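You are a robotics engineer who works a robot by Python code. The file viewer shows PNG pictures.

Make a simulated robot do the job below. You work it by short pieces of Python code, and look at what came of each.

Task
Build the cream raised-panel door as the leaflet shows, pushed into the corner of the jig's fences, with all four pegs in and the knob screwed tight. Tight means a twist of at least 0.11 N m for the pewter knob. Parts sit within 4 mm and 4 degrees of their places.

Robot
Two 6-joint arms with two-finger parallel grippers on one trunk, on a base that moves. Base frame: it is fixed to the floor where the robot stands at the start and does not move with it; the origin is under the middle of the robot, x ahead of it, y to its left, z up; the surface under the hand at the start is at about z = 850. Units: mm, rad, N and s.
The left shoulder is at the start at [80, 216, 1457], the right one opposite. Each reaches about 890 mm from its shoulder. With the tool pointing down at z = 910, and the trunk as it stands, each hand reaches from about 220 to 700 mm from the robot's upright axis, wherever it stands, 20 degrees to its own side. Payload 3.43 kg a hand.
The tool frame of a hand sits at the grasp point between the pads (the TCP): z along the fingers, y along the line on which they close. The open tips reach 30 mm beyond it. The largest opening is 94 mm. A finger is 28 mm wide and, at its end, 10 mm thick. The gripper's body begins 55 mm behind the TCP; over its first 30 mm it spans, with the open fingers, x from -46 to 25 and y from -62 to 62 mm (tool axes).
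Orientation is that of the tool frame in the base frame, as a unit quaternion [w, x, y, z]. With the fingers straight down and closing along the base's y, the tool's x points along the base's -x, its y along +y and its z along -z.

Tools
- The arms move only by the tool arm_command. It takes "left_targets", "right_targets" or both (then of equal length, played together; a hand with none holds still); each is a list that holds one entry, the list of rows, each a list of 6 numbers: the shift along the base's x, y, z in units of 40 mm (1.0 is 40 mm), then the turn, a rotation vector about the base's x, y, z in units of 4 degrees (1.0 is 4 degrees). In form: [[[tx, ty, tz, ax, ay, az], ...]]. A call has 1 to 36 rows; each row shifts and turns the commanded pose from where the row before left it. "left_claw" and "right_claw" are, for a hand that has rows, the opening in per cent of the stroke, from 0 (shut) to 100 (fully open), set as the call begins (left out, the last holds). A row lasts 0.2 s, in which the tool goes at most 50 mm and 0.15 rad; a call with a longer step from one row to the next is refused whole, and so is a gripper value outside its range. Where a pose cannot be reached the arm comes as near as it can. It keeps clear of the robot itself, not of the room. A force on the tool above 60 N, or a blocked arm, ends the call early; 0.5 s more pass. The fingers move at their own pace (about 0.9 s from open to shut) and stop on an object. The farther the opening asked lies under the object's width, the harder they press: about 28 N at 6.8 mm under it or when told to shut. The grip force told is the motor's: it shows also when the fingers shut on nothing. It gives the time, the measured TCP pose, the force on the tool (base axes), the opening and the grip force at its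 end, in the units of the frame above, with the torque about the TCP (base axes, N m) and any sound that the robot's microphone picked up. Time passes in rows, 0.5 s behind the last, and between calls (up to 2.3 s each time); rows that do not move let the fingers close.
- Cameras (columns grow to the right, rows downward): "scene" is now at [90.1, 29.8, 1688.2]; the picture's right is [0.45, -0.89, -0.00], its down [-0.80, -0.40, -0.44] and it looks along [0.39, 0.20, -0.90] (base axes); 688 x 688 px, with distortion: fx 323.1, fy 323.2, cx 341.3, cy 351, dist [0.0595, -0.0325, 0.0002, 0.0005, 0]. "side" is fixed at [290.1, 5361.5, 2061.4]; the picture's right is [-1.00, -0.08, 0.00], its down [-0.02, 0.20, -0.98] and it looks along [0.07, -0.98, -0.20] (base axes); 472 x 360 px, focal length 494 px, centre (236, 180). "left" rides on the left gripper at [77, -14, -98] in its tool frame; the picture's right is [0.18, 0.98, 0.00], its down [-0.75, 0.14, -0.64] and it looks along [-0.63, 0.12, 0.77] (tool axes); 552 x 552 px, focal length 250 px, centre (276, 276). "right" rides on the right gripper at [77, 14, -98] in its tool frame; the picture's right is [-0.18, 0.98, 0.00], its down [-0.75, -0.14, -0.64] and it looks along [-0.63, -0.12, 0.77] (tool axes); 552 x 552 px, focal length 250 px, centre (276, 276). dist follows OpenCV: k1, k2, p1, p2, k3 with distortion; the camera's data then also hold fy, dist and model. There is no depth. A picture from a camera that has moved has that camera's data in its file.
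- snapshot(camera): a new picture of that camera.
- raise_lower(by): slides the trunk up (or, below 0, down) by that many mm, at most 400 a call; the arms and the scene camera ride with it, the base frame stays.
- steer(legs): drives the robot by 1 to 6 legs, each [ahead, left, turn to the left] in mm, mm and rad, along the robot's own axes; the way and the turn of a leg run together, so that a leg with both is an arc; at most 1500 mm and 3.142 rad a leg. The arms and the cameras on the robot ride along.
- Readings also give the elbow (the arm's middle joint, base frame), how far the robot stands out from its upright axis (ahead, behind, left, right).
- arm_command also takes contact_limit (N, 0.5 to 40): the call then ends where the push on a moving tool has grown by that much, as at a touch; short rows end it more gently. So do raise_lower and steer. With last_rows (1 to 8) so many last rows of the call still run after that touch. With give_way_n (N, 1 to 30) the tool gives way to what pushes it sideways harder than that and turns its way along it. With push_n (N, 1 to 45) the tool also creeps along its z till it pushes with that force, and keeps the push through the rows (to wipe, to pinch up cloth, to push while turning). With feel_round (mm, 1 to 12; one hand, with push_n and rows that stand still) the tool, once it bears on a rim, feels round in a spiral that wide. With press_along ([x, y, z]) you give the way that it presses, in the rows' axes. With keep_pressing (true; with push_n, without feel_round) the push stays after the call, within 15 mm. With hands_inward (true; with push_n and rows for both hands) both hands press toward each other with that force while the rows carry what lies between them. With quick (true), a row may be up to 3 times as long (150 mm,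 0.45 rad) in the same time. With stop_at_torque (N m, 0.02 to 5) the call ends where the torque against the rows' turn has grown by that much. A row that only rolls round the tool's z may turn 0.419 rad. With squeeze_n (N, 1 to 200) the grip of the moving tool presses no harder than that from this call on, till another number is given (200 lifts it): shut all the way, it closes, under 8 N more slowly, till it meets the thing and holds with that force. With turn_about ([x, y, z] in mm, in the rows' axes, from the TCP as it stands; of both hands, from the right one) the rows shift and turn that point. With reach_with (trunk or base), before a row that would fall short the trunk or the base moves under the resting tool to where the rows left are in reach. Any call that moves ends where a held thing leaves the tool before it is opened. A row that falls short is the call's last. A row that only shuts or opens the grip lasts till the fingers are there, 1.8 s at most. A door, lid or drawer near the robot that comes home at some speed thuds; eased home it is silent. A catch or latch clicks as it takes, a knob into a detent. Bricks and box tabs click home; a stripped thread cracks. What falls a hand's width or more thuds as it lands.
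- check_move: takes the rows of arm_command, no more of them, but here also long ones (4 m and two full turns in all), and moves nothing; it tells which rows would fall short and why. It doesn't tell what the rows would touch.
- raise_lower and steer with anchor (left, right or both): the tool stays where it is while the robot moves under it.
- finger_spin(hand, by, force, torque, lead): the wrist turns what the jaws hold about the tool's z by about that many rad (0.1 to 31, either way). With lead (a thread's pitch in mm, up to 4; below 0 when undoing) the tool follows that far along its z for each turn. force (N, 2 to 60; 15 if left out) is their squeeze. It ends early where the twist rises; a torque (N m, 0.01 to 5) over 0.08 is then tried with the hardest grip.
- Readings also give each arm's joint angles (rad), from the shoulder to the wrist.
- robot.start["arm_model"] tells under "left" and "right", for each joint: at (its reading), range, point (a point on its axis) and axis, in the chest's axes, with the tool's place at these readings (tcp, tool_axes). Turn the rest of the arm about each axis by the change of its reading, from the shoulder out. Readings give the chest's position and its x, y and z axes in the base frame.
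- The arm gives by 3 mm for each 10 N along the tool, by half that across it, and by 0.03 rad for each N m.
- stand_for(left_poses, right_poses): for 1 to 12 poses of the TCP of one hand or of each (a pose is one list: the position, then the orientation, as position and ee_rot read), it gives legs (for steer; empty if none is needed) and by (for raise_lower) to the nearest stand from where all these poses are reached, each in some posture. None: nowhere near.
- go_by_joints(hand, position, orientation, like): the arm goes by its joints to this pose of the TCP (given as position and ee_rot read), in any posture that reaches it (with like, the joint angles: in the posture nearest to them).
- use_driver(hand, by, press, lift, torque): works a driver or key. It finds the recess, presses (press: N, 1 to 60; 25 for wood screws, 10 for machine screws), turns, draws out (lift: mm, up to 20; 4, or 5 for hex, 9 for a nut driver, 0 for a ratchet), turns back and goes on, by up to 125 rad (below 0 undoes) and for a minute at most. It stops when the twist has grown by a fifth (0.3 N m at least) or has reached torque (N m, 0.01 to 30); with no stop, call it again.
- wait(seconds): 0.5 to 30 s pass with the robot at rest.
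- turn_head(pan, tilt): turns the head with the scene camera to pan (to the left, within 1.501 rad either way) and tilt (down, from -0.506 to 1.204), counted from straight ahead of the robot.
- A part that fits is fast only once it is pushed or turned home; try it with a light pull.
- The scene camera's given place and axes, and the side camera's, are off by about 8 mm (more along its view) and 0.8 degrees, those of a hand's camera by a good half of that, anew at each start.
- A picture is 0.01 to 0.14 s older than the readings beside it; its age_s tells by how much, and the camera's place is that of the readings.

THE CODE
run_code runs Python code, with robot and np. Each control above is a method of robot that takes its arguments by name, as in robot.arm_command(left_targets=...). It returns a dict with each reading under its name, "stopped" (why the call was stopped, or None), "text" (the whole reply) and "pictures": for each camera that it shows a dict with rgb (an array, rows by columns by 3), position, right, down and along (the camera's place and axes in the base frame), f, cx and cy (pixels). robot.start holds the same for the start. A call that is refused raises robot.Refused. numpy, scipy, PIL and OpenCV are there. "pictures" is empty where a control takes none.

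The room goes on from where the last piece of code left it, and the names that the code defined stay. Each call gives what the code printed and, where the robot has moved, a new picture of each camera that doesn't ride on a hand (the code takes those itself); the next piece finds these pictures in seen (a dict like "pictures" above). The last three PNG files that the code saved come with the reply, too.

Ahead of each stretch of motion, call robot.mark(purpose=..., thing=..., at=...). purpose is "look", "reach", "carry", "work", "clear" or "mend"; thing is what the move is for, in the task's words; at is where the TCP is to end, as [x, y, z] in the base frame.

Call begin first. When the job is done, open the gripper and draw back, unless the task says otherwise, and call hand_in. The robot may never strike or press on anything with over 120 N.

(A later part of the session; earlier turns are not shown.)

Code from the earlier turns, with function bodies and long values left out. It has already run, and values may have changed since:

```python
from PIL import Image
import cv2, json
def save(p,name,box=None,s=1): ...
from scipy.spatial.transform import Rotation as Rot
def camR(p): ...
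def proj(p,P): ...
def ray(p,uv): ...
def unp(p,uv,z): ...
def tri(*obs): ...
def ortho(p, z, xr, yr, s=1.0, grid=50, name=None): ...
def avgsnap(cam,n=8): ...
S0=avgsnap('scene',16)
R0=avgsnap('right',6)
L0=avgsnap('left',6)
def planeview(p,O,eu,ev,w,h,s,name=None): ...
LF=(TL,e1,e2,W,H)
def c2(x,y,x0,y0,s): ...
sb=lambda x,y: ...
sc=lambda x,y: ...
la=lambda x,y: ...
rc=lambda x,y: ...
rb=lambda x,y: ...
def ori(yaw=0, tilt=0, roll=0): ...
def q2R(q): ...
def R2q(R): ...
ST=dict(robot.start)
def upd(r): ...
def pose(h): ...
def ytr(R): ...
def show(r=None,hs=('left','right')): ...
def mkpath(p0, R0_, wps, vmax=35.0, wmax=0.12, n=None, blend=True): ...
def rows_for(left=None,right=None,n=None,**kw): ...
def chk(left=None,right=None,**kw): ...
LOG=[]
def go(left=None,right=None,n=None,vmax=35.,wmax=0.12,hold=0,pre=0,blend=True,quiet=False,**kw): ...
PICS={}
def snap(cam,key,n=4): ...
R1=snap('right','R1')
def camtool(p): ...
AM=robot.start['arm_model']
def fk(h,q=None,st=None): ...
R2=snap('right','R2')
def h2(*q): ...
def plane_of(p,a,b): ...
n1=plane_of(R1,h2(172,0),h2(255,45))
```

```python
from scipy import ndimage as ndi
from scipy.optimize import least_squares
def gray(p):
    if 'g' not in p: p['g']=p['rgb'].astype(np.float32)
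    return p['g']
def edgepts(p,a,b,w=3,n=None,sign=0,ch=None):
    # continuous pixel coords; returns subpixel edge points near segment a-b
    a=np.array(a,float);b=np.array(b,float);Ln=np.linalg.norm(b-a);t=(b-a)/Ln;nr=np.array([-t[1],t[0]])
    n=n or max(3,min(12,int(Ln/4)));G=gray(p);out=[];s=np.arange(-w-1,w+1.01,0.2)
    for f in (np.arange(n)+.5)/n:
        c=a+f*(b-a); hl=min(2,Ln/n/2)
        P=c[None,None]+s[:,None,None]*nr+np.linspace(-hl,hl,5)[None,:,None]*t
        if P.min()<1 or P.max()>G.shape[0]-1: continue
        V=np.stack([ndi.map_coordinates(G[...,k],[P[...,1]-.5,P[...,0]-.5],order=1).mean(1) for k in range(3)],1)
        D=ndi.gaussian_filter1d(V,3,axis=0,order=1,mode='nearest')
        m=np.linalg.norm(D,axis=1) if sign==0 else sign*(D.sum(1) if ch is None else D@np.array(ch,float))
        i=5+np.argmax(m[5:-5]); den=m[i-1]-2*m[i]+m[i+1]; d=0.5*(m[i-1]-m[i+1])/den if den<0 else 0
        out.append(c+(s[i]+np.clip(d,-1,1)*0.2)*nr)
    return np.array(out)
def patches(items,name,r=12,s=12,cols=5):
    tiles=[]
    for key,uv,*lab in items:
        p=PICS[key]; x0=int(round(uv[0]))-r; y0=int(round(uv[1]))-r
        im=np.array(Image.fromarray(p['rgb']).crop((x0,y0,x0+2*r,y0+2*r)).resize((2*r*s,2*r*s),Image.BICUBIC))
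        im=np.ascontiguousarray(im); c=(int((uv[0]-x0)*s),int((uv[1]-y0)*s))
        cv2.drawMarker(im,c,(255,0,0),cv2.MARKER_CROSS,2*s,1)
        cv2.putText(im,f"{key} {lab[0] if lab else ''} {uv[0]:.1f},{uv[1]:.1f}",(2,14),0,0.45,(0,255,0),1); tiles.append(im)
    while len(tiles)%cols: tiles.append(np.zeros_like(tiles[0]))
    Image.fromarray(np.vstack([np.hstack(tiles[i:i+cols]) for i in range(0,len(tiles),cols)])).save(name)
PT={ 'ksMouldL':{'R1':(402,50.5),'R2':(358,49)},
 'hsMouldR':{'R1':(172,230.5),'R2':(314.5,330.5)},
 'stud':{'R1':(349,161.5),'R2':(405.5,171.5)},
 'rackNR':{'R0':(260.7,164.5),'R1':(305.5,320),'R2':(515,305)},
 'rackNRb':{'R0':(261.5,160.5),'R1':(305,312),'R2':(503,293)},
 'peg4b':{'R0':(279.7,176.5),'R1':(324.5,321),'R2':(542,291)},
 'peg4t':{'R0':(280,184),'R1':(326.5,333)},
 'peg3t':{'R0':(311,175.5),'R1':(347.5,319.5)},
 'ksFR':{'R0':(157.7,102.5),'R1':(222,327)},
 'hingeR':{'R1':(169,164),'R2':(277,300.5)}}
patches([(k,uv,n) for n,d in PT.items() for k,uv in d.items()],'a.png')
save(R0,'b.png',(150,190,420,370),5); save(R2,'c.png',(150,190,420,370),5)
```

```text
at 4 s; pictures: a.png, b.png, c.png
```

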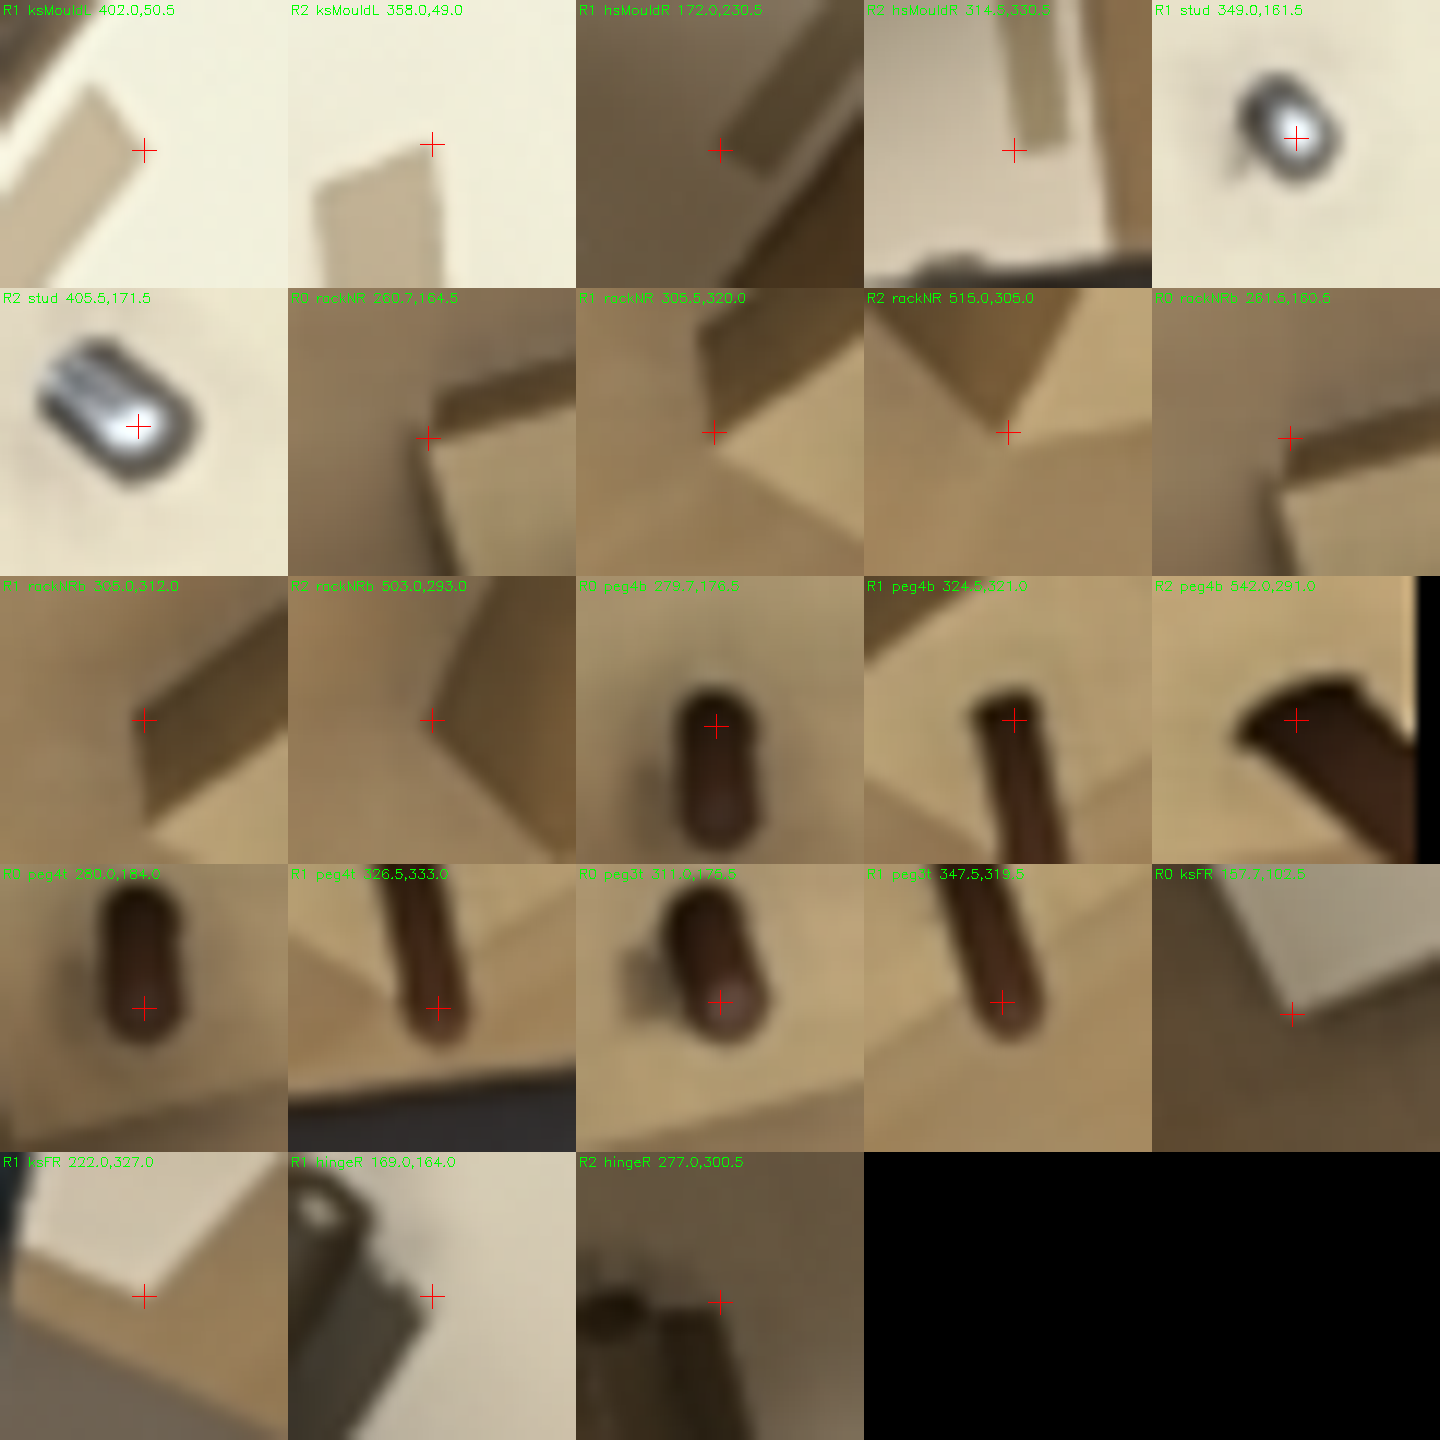

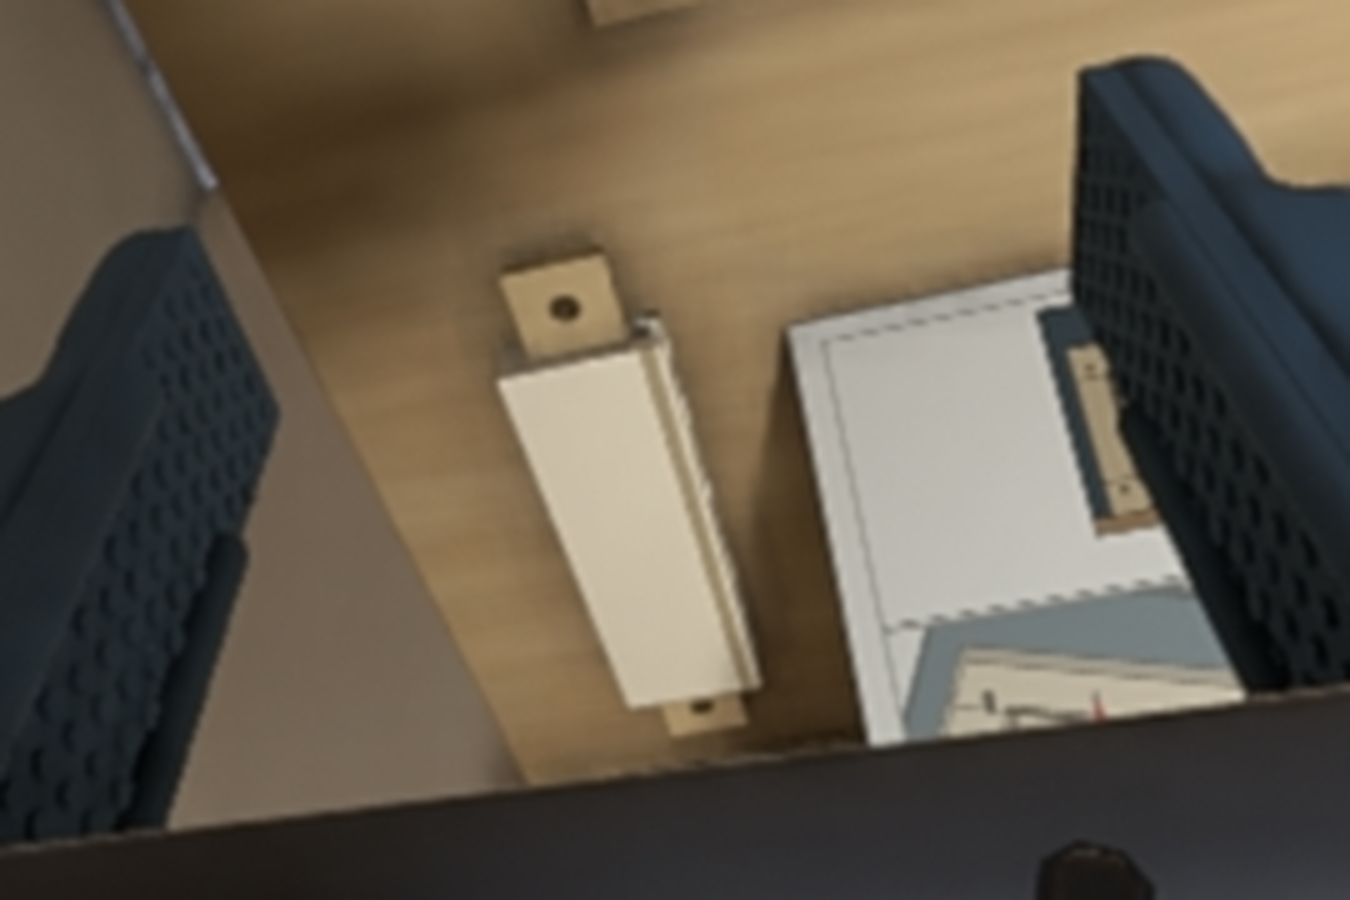

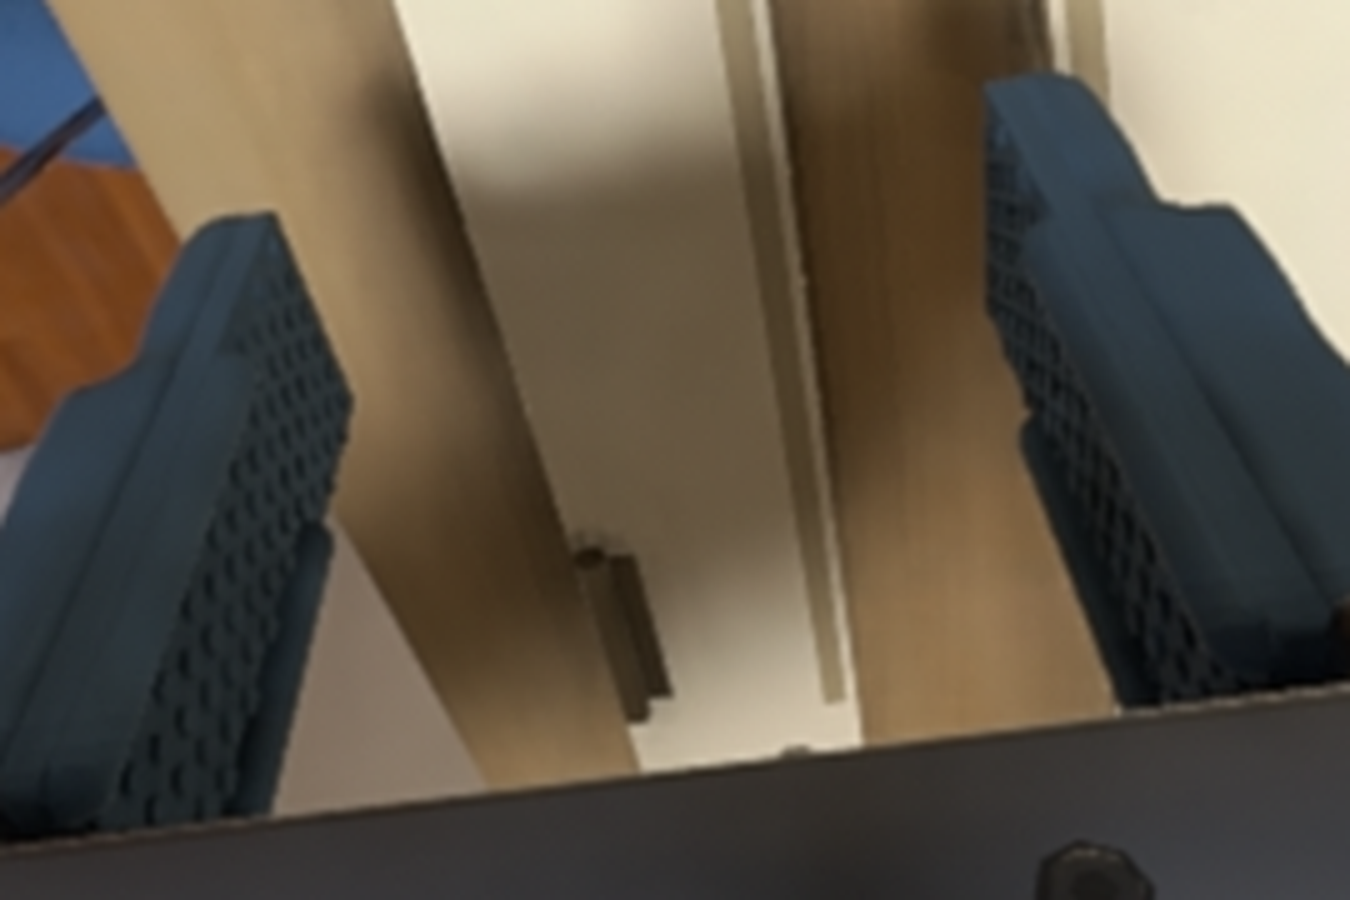

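```python
def nominal(h):
    s=1 if h=='right' else -1; a=np.radians(10.63); t=np.radians(40)
    along=np.array([-np.sin(t)*np.cos(a),-s*np.sin(t)*np.sin(a),np.cos(t)]); right=np.array([-s*np.sin(a),np.cos(a),0]); down=np.cross(along,right)
    return np.array([76.9,s*14.4,-98.]),np.array([right,down,along])
def tcp_of(p):
    o,M=nominal(p['cam']); R=Rot.from_matrix(camR(p).T@M); t=p['position']-R.apply(o)
    return (t+p['tcp'][0])/2,R
CAL={'right':np.zeros(6),'left':np.zeros(6),'scene':np.zeros(6)}; PN={}
def toolcam(h,c=None):
    c=CAL[h] if c is None else c; o,M=nominal(h); M2=Rot.from_rotvec(np.radians(c[3:])).apply(M)
    return dict(position=o+c[:3],right=M2[0],down=M2[1],along=M2[2],f=250.1,cx=276.,cy=276.)
def cam(key,c=None,pn=None):
    p=PICS[key]; h=p['cam']; c=CAL[h] if c is None else c; pn=PN.get(key,np.zeros(6)) if pn is None else pn; q=dict(p)
    dR=Rot.from_rotvec(np.radians(pn[3:]))
    if h=='scene':
        M=camR(p); M2=dR.apply(Rot.from_rotvec(np.radians(c[3:])@M).apply(M)); q['position']=p['position']+c[:3]@M+pn[:3]
    else:
        if 'tc' not in p: p['tc']=tcp_of(p)
        t,R=p['tc']; t=t+pn[:3]; R=dR*R; tc=toolcam(h,c); M2=R.apply(camR(tc)); q['position']=t+R.apply(tc['position']); q['T']=(t,R)
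    q['right'],q['down'],q['along']=M2; return q
PT={ 'ksMouldL':{'R1':(402.3,50.7),'R2':(358,48.8)},
 'hsMouldR':{'R1':(171.8,230.2),'R2':(315.2,331)},
 'stud':{'R1':(349,161.5),'R2':(405.7,171.8)},
 'rackNR':{'R0':(260.9,165),'R1':(305.5,321.2),'R2':(514.8,306.3)},
 'rackNRb':{'R0':(261.3,161),'R1':(303.9,311.7),'R2':(502.7,293.8)},
 'peg4b':{'R0':(279.7,176.5),'R1':(324,321),'R2':(543,291.5)},
 'peg4t':{'R0':(280,183.8),'R1':(326.5,333.8)},
 'peg3t':{'R0':(311.5,175.6),'R1':(348.2,320.3)},
 'ksFR':{'R0':(157.8,102.6),'R1':(222.4,327.3)},
 'hingeR':{'R1':(168.9,165.7),'R2':(277,300.9)}}
FING={'right':[(94.1,[(188.4,235.2),(206,272.4),(365.8,203.8),(364.2,248)]),(75.0,[(204.6,232.2),(220.8,270.4),(346.8,206.8),(347.2,252)])],'left':[]}
SAMEZ=[(['ksMouldL','hsMouldR','ksFR'],0.3),(['peg4t','peg3t'],0.3)]
ZPRI={}; XP={}; FG=np.array([12.,0.,30.]); DIST=[]
def ba(verbose=True):
    global FG
    keys=sorted({k for d in PT.values() for k in d}); names=list(PT); hs=['right','left','scene']
    X0=[XP[n] if n in XP else (tri(*[(cam(k),uv) for k,uv in PT[n].items()])[0] if len(PT[n])>1 else unp(cam(list(PT[n])[0]),list(PT[n].values())[0],870)) for n in names]
    x0=np.r_[np.concatenate([CAL[h] for h in hs]),FG,np.concatenate([PN.get(k,np.zeros(6)) for k in keys]),np.ravel(X0)]
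    def un(x): return dict(zip(hs,x[:18].reshape(3,6))),x[18:21],dict(zip(keys,x[21:21+6*len(keys)].reshape(-1,6))),dict(zip(names,x[21+6*len(keys):].reshape(-1,3)))
    obs={k:[(n,PT[n][k]) for n in names if k in PT[n]] for k in keys}
    def res(x,rep=False):
        c,fg,pn,X=un(x); r=[]
        for k in keys:
            q=cam(k,c[PICS[k]['cam']],pn[k]); e=proj(q,[X[n] for n,_ in obs[k]])-np.array([u for _,u in obs[k]]); r.append(e.ravel()/0.4)
            if rep: print(k,'pn',pn[k],{n:np.round(ee,1).tolist() for (n,_),ee in zip(obs[k],e) if np.abs(ee).max()>0.7})
            r.append(pn[k]/([.8,.8,.8,.08,.08,.08]))
        for h in('right','left'):
            r.append(c[h]/[3,3,3,.35,.35,.35]); tc=toolcam(h,c[h])
            for w,uv in FING[h]:
                P=[[sx*fg[0],sy*(w/2+fg[1]),fg[2]] for sy in(-1,1) for sx in(1,-1)]
                e=np.nan_to_num(proj(tc,P)-np.array(uv,float)); r.append(e.ravel()/0.5)
                if rep: print(h,w,e.ravel())
        r.append(c['scene']/[5,5,9,.6,.6,.6]); r.append((fg-[12,0,30])/[3,.7,1.5])
        for g,s in SAMEZ:
            z=np.array([X[n][2] for n in g]); r.append((z-z.mean())/s)
        for n,(z,s) in ZPRI.items(): r.append([(X[n][2]-z)/s])
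        for a,b,d,s in DIST: r.append([(np.linalg.norm(X[a]-X[b])-d)/s])
        return np.concatenate(r)
    s=least_squares(res,x0,loss='soft_l1',f_scale=2.0,x_scale='jac')
    c,FG,pn,X=un(s.x); CAL.update(c); PN.update(pn); XP.update(X)
    sd=np.sqrt(np.diag(np.linalg.pinv(s.jac.T@s.jac))); sc_,_,_,sX=un(sd)
    if verbose:
        res(s.x,True); print('cost',s.cost,'FG',FG)
        for h in hs: print(h,CAL[h],'+-',sc_[h])
        for n in names: print(n,X[n],'+-',sX[n])
ba()
```

```text
R0 pn [-0.02 -0.13 -0.05 -0.    0.    0.  ] {}
R1 pn [ 0.48 -0.06 -0.32  0.02  0.01 -0.07] {}
R2 pn [-0.46  0.18  0.37 -0.02 -0.02  0.07] {}
right 94.1 [-0.21 -0.24  0.12  0.41  0.16  0.02 -0.23  0.22]
right 75.0 [ 0.11 -0.13  0.11  0.1   0.04  0.37 -0.07 -1.16]
cost 10.251998735878594 FG [13.65  0.69 28.83]
right [-2.49 -2.56  6.45 -0.47  0.08  0.02] +- [0.88 0.7  1.88 0.23 0.2  0.16]
left [-0.  0. -0. -0. -0. -0.] +- [3.   3.   3.   0.35 0.35 0.35]
scene [-0.  0. -0.  0. -0. -0.] +- [5.  5.  9.  0.6 0.6 0.6]
ksMouldL [469.6   69.74 870.13] +- [0.69 0.8  2.47]
hsMouldR [ 429.33 -151.83  870.12] +- [0.86 1.46 2.48]
stud [498.29   6.14 877.49] +- [0.81 0.75 2.49]
rackNR [ 629.   -153.94  867.12] +- [1.12 1.31 2.67]
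rackNRb [ 629.62 -154.45  849.  ] +- [1.15 1.38 2.78]
peg4b [ 645.1  -135.22  868.5 ] +- [1.18 1.24 2.67]
peg4t [ 645.99 -135.53  889.12] +- [1.2  1.16 2.6 ]
peg3t [ 643.79 -100.79  889.14] +- [1.16 1.03 2.6 ]
ksFR [ 554.15 -238.47  870.14] +- [1.04 1.61 2.46]
hingeR [ 397.04 -100.15  868.7 ] +- [0.88 1.44 2.82]
at 4 s; pictures: none, as the robot has not moved
```

```python
_ortho=ortho
def orth(key,z,xr,yr,s=3,grid=20,name=None):
    q=cam(key); q['cx']=q['cx']-.5; q['cy']=q['cy']-.5
    return _ortho(q,z,xr,yr,s,grid,name)
def edge3(key,A,B,w=3,sign=0,n=None,z=None,ch=None):
    q=cam(key); a,b=proj(q,[A,B]); e=edgepts(PICS[key],a,b,w,n,sign,ch); return unp(q,e,A[2] if z is None else z)
def fitline(P,ax):
    # ax=0: x as function of y ; ax=1: y as function of x
    u=P[:,1-ax];v=P[:,ax];k=np.polyfit(u-u.mean(),v,1);return dict(at=round(u.mean(),1),val=round(k[1],2),deg=round(np.degrees(np.arctan(k[0]))*(-1 if ax==0 else 1),2),rms=round(np.std(v-np.polyval(k,u-u.mean())),2))
for k,ys in(('R2',(55,-90)),('R1',(10,-90))):
    print(k,fitline(edge3(k,[385,ys[0],870],[385,ys[1],870],5),0),fitline(edge3(k,[435,ys[0],870],[436,-140,870],4,sign=0),0))
print(fitline(edge3('R1',[390,-197,870],[430,-197,870],5),1))
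def vheight(q,ub,ut,zb):
    B=unp(q,ub,zb); zs=np.arange(zb-5,zb+80,0.1); e=np.linalg.norm(proj(q,np.c_[np.tile(B[:2],(len(zs),1)),zs])-ut,axis=1); return B,zs[e.argmin()]-zb,e.min()
print(vheight(L0,la(212,782),la(234,815),853))
orth('R2',870,(370,540),(-180,110),4,name='a.png');save(L0,'b.png',(150,320,400,380),6);save(L0,'c.png',(410,295,460,345),16)
```

```text
R2 {'at': np.float64(-5.7), 'val': np.float64(384.56), 'deg': np.float64(0.46), 'rms': np.float64(0.07)} {'at': np.float64(-22.0), 'val': np.float64(434.82), 'deg': np.float64(0.58), 'rms': np.float64(0.04)}
R1 {'at': np.float64(-35.7), 'val': np.float64(384.85), 'deg': np.float64(0.51), 'rms': np.float64(0.03)} {'at': np.float64(-56.7), 'val': np.float64(435.15), 'deg': np.float64(0.65), 'rms': np.float64(0.03)}
{'at': np.float64(409.4), 'val': np.float64(-195.46), 'deg': np.float64(0.81), 'rms': np.float64(0.04)}
(array([573.22, 656.02, 853.  ]), np.float64(10.500000000003524), np.float64(0.0944747955242708))
at 4 s; pictures: a.png, b.png, c.png
```

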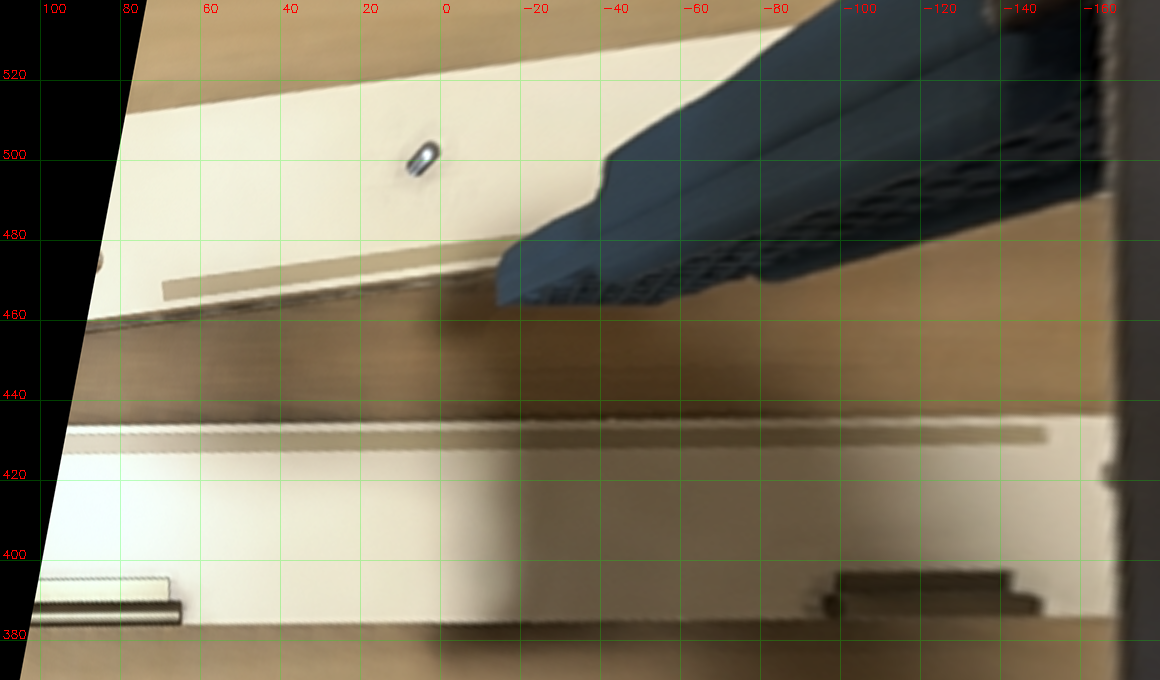

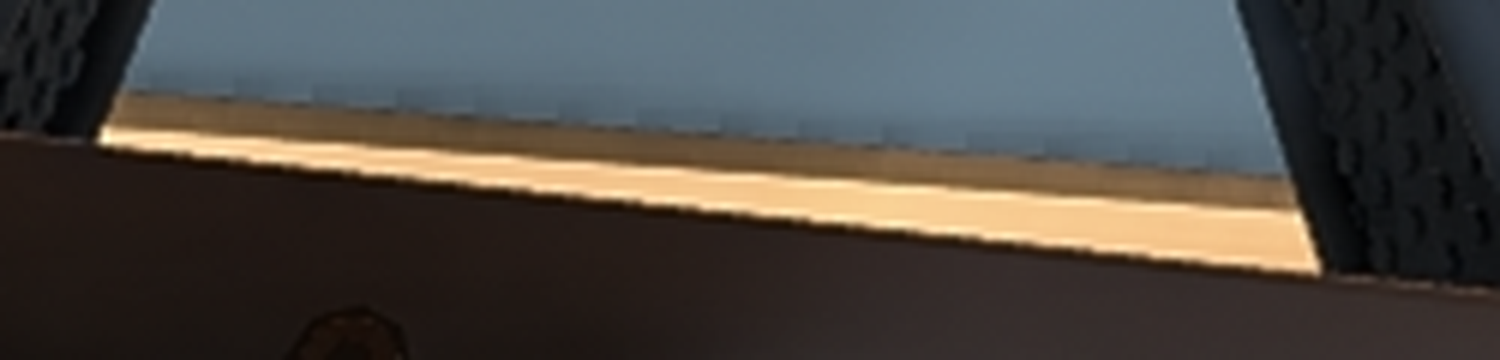

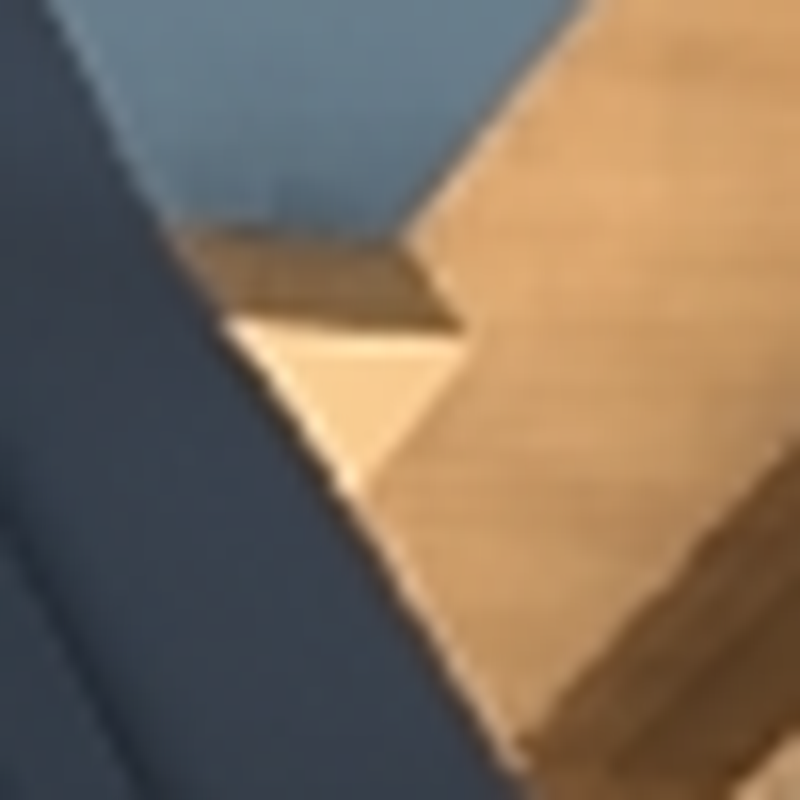

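```python
def rpose(h): return np.array(ST[h+'_position'],float),q2R(ST[h+'_ee_rot'])
EST={'right':[cam('R2')['T'][0],cam('R2')['T'][1],0.5],'left':[np.mean([[426.7,396.3,999.7],[427.1,396.4,999.3],tcp_of(L0)[0]],0),ori(0),0.5]}
def pose(h): return EST[h][0].copy(),EST[h][1]
def meas(h):
    p,R=rpose(h)
    q=robot.snapshot(camera=h)['pictures'][h]; o,M=nominal(h); Rc=Rot.from_matrix(camR(q).T@M)
    return (p+q['position']-Rc.apply(o))/2,Rc
def reset_est(h): p,R=meas(h); EST[h]=[p,R,0.8]
def fuse(h,rows):
    p,R,v=EST[h]
    for r in rows: p=p+np.array(r[:3])*40; R=Rot.from_rotvec(np.radians(np.array(r[3:])*4))*R
    m,Rm=meas(h); v+=0.15
    if np.linalg.norm(m-p)>4: EST[h]=[m,Rm,0.8]; print('  (estimate reset; off by',m-p,')'); return
    k=v/(v+0.8); EST[h]=[p+k*(m-p),Rot.from_rotvec(0.6*(Rm*R.inv()).as_rotvec())*R,v*(1-k)]
def send(a,quiet=False,**kw):
    r=upd(robot.arm_command(**a,**kw)); LOG.append(r['text'])
    for k in a:
        h=k.split('_')[0]
        if r['stopped'] or any(x in kw for x in('push_n','give_way_n')): reset_est(h)
        else: fuse(h,a[k][0])
    if not quiet: show(r,[k.split('_')[0] for k in a])
    return r
def go(left=None,right=None,n=None,vmax=35.,wmax=0.12,hold=0,pre=0,blend=True,quiet=False,**kw):
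    a=rows_for(left,right,n=n,vmax=vmax,wmax=wmax,blend=blend)
    for k in a: a[k]=[[[0.]*6]*pre+a[k][0]+[[0.]*6]*hold]
    return send(a,quiet,**kw)
def grip(h,pc,n=1,**kw): return send({h+'_targets':[[[0.]*6]*n]},**{h+'_claw':pc},**kw)
def snap(c,key,n=4):
    p=avgsnap(c,n); p['cam']=c; PICS[key]=p
    if c!='scene':
        p['tcp']=rpose(c); t,R=tcp_of(p); p['tc']=((t+EST[c][0])/2,R); p['w']=ST[c+'_grip_width']
    return p
def show(r=None,hs=('left','right')):
    if r is not None: print('t',r.get('t'),'stopped:',r.get('stopped'), {k:v for k,v in r.items() if k not in robot.start and k!='text' and 'allow' not in k})
    for h in hs:
        p,R=pose(h); print(' ',h,p,'read',ST[h+'_position'],'ytr',np.round(ytr(R),2).tolist(),'F',ST[h+'_force'],'T',ST[h+'_ft_torque'],'w',ST[h+'_grip_width'],'ff',ST[h+'_finger_force'],'chestz',ST['chest position'][2])
go(right=[((409.8,-16,915),ori(-89.45)),((409.8,-16,891.5),ori(-89.45))],vmax=20)
R3=snap('right','R3'); save(R3,'a.png',s=2)
```

```text
t 5.9 stopped: None {}
  right [409.85 -16.1  890.91] read [410.6, -15.8, 891.0] ytr [-89.51, 0.09, 0.04] F [-0.2, -0.2, 0.9] T [-0.01, -0.01, 0.03] w 75.0 ff 0.1 chestz 1457.3
at 6 s; pictures: scene, side, a.png
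```

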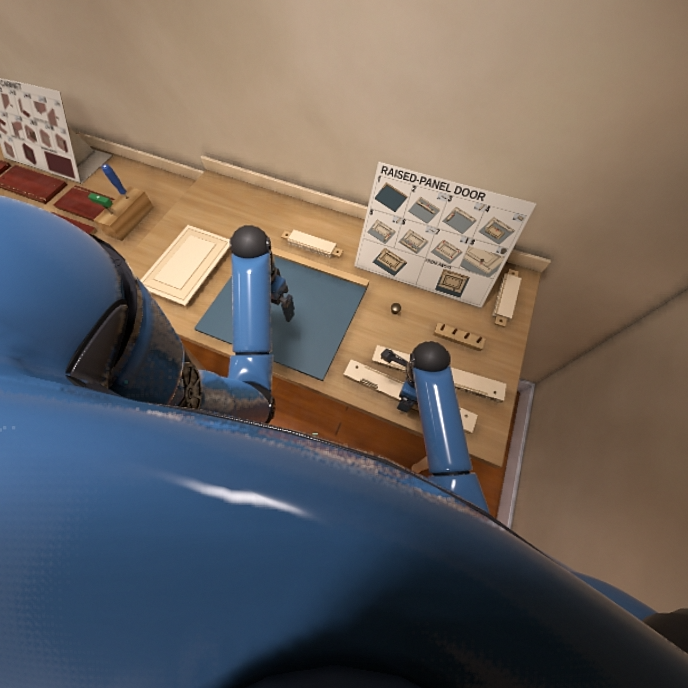

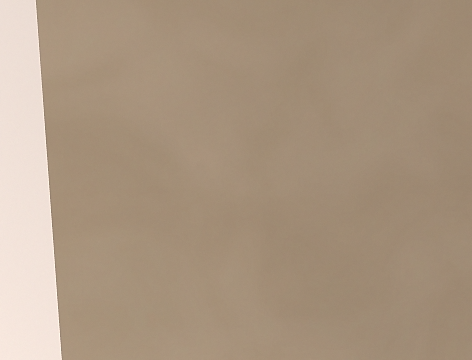

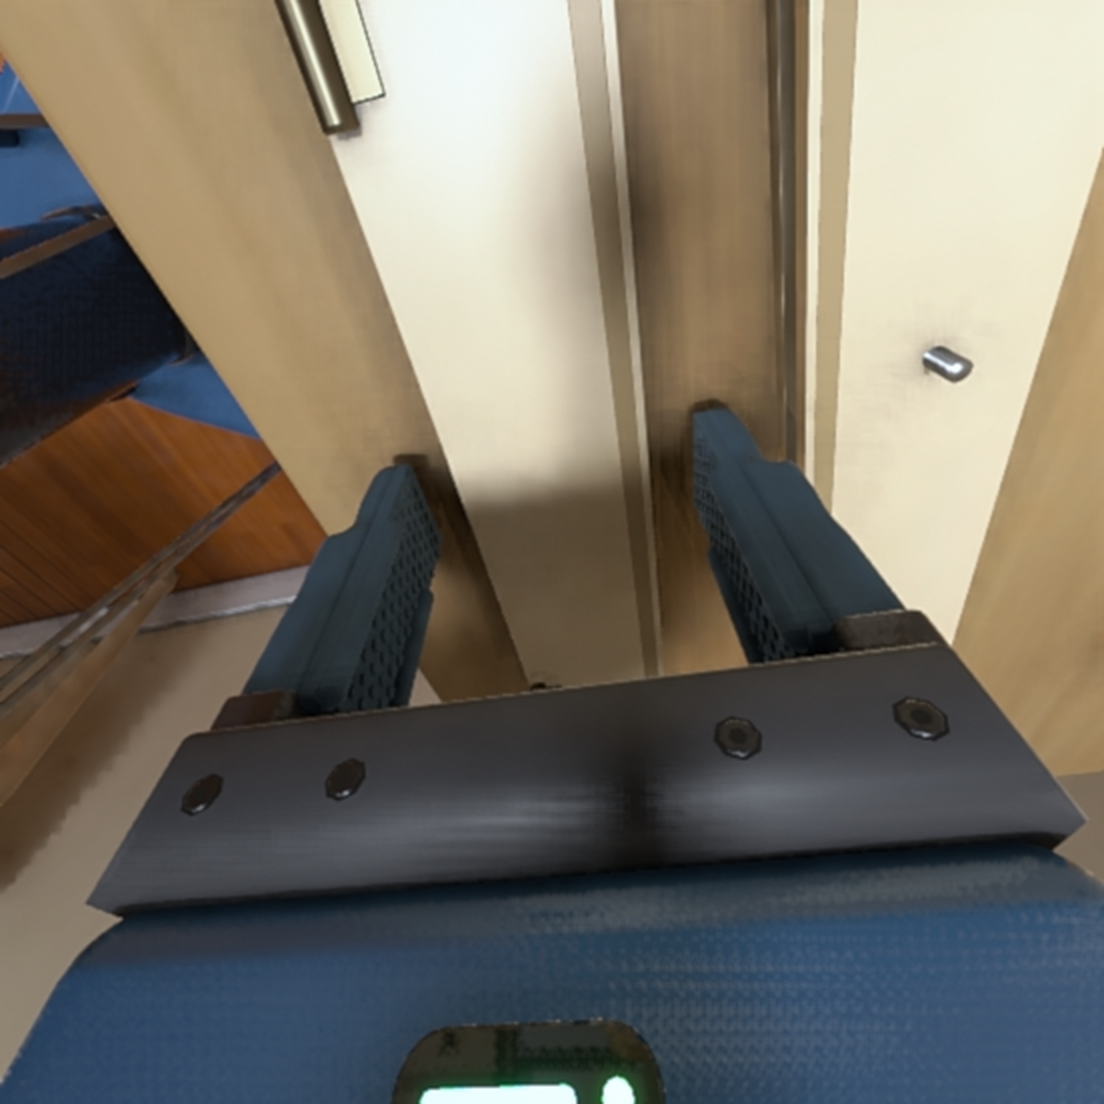

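```python
r=grip('right',0)
R4=snap('right','R4')
PT['stud']['R3']=(479,184); PT['hingeL']={'R2':(217.5,88.3),'R3':(192.6,47.7)}
patches([('R3',PT['stud']['R3']),('R2',PT['hingeL']['R2']),('R3',PT['hingeL']['R3'])],'a.png',cols=3)
save(R4,'b.png',(150,190,420,370),5)
for nm,a,b,c,d in(('rod1',(0,161),(190,150),(0,122),(45,121)),('rod2',(0,328),(222,212),(0,270),(110,222)),('rod3',(150,585),(340,424),(150,575),(277,467))):
    n1=plane_of(cam('R2'),h2(*a),h2(*b)); n2=plane_of(cam('R3'),h2(*c),h2(*d))
    for uv in(a,b):
        dd=ray(cam('R2'),h2(*uv))[0]; o=cam('R2')['position']; t=(n2[1]-n2[0]@o)/(n2[0]@dd); print(nm,o+t*dd)
```

```text
t 7.3 stopped: None {'left_mean force': [0.1, 0.06, -0.02], 'right_mean force': [-0.37, -0.13, 0.64]}
  right [409.93 -15.95 891.04] read [410.6, -15.9, 891.5] ytr [-89.53, 0.1, 0.12] F [0.5, -0.3, 0.7] T [-0.01, -0.02, 0.05] w 49.5 ff 27.8 chestz 1457.3
rod1 [ 97.6  119.86 652.62]
rod1 [172.48 109.71 577.63]
rod2 [127.94  46.98 759.43]
rod2 [158.83  72.13 552.23]
rod3 [-181.3  -283.44  553.67]
rod3 [284.2  -33.45 768.69]
at 7 s; pictures: scene, side, a.png, b.png
```

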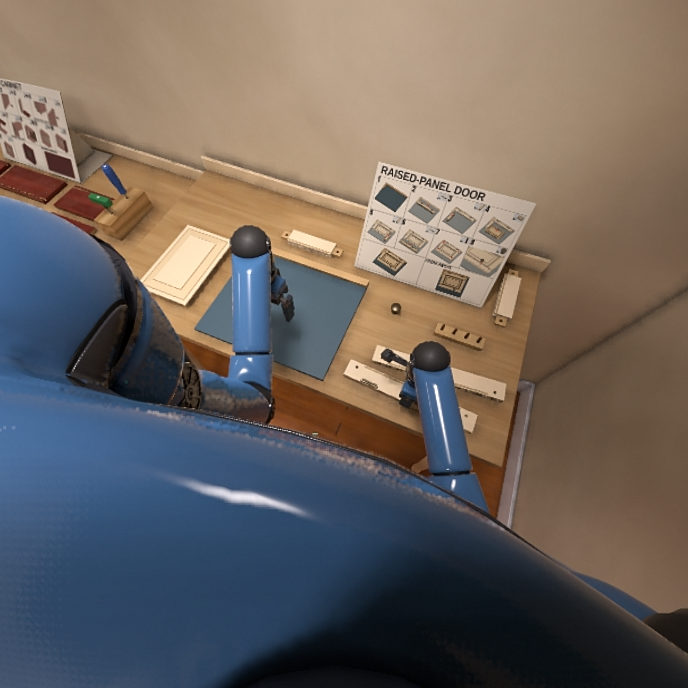

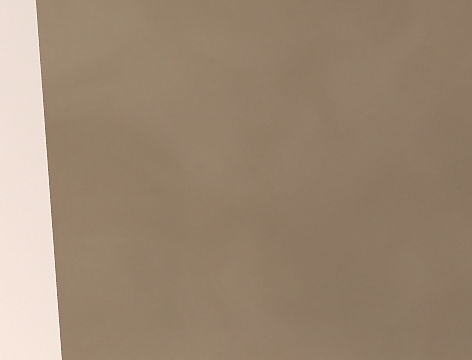

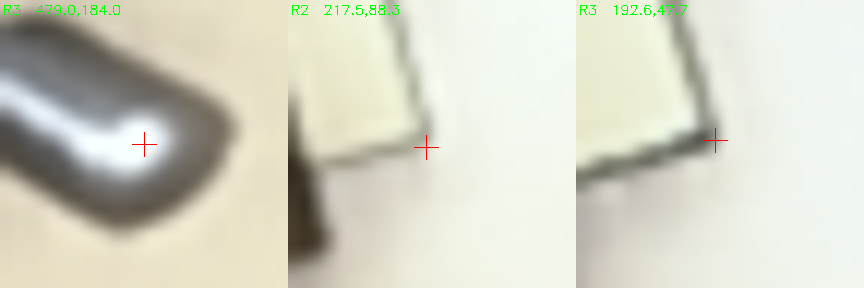

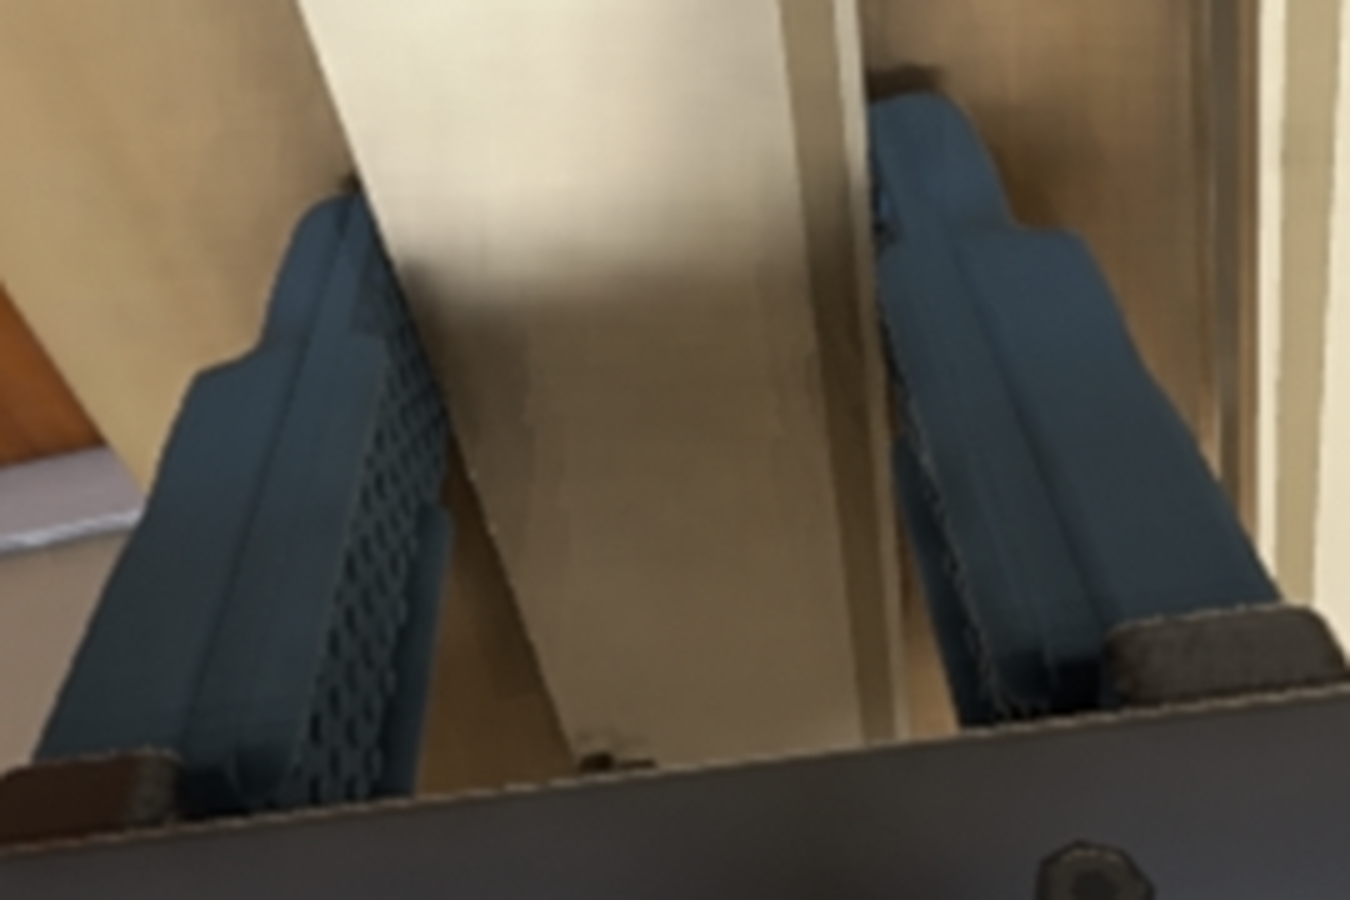

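```python
PT['hingeL']={'R2':(217.5,87.6),'R3':(192.3,47.4)}; PT['stud']['R3']=(480,184.6)
print(proj(S0,[[159,72,552],[128,47,759],[172,110,578],[98,120,653],[284,-33,769]]))
robot.mark(purpose='carry',thing='hinge stile',at=[650,455,894])
W=[((412,-14,925),ori(-89.5)),((450,10,945),ori(-30)),((485,35,945),ori(35)),((500,60,945),ori(93))]
chk(right=W)
r=go(right=W,vmax=25,wmax=0.14)
R5=snap('right','R5'); save(R5,'a.png',s=2)
```

```text
[[339.19 482.73]
 [341.95 492.88]
 [330.38 472.38]
 [314.86 492.54]
 [393.54 450.83]]
every row is in reach
t 13.0 stopped: None {}
  right [499.54  59.97 944.81] read [499.0, 60.1, 944.9] ytr [93.08, -0.01, 0.03] F [-0.8, 0.3, -2.3] T [0.01, 0.01, -0.01] w 49.5 ff 28.1 chestz 1457.3
at 13 s; pictures: scene, side, a.png
```

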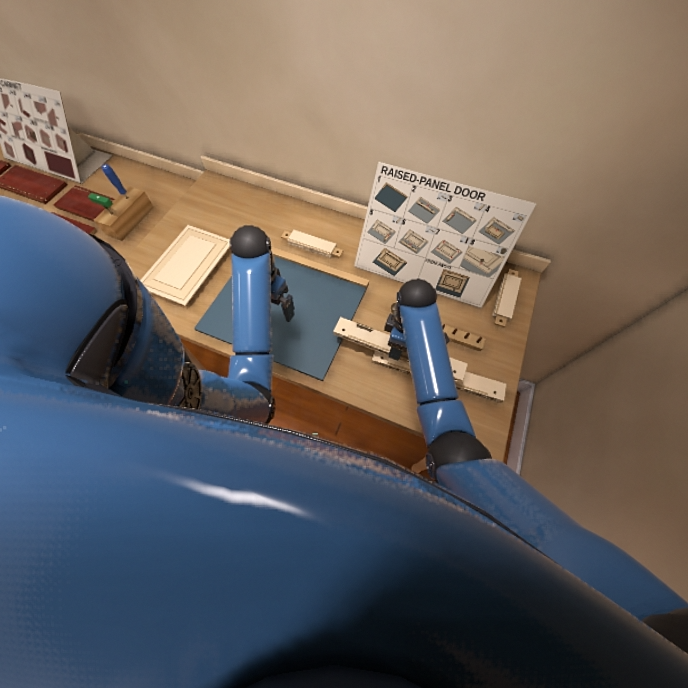

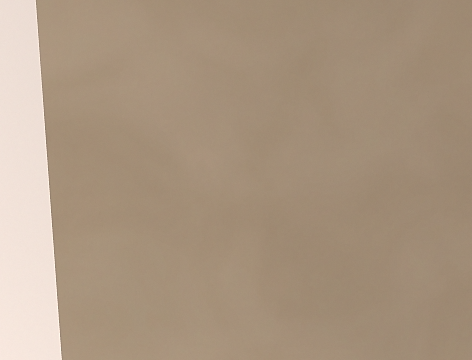

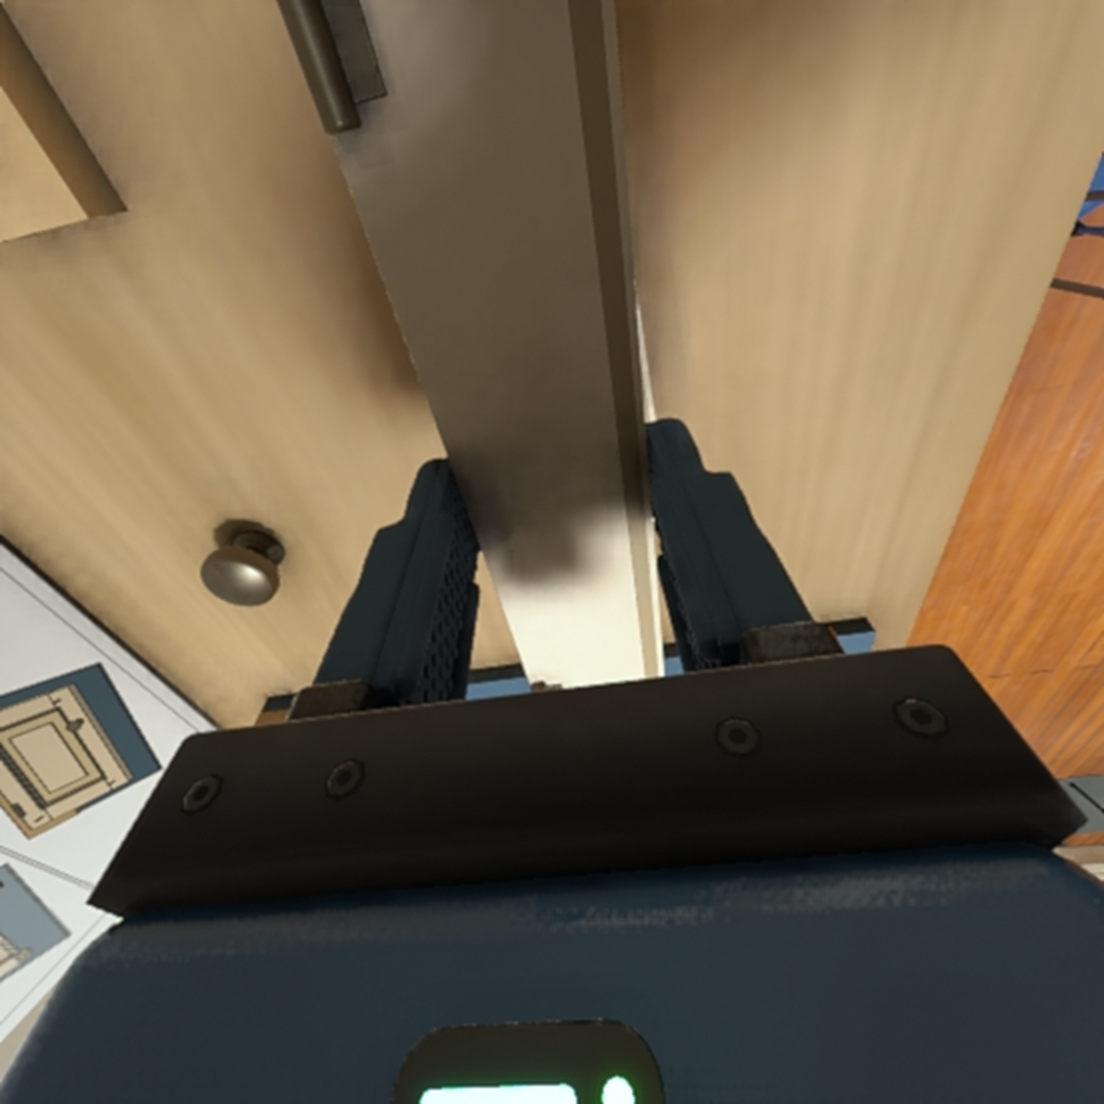

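```python
patches([('R5',(44,109)),('R5',(63.5,105)),('R0',rc(956,431)),('R0',rc(940,421)),('R5',(437.5,315)),('R5',(433,308.5)),('L0',(14,5)),('R5',(133,349)),('S1',sb(915,855)),('S1',sb(1118,408)),('S1',sb(1108,440)),('S1',sb(338,626)),('L0',la(212,782)),('L0',la(234,815)),('R5',(132,356))],'a.png')
save(L0,'b.png',(150,190,420,370),5)
planeview(cam('R5'),LF[0]+200*LF[1]+180*LF[2],LF[1],LF[2],230,130,5,'c.png');
```

```text
at 13 s; pictures: a.png, b.png, c.png
```

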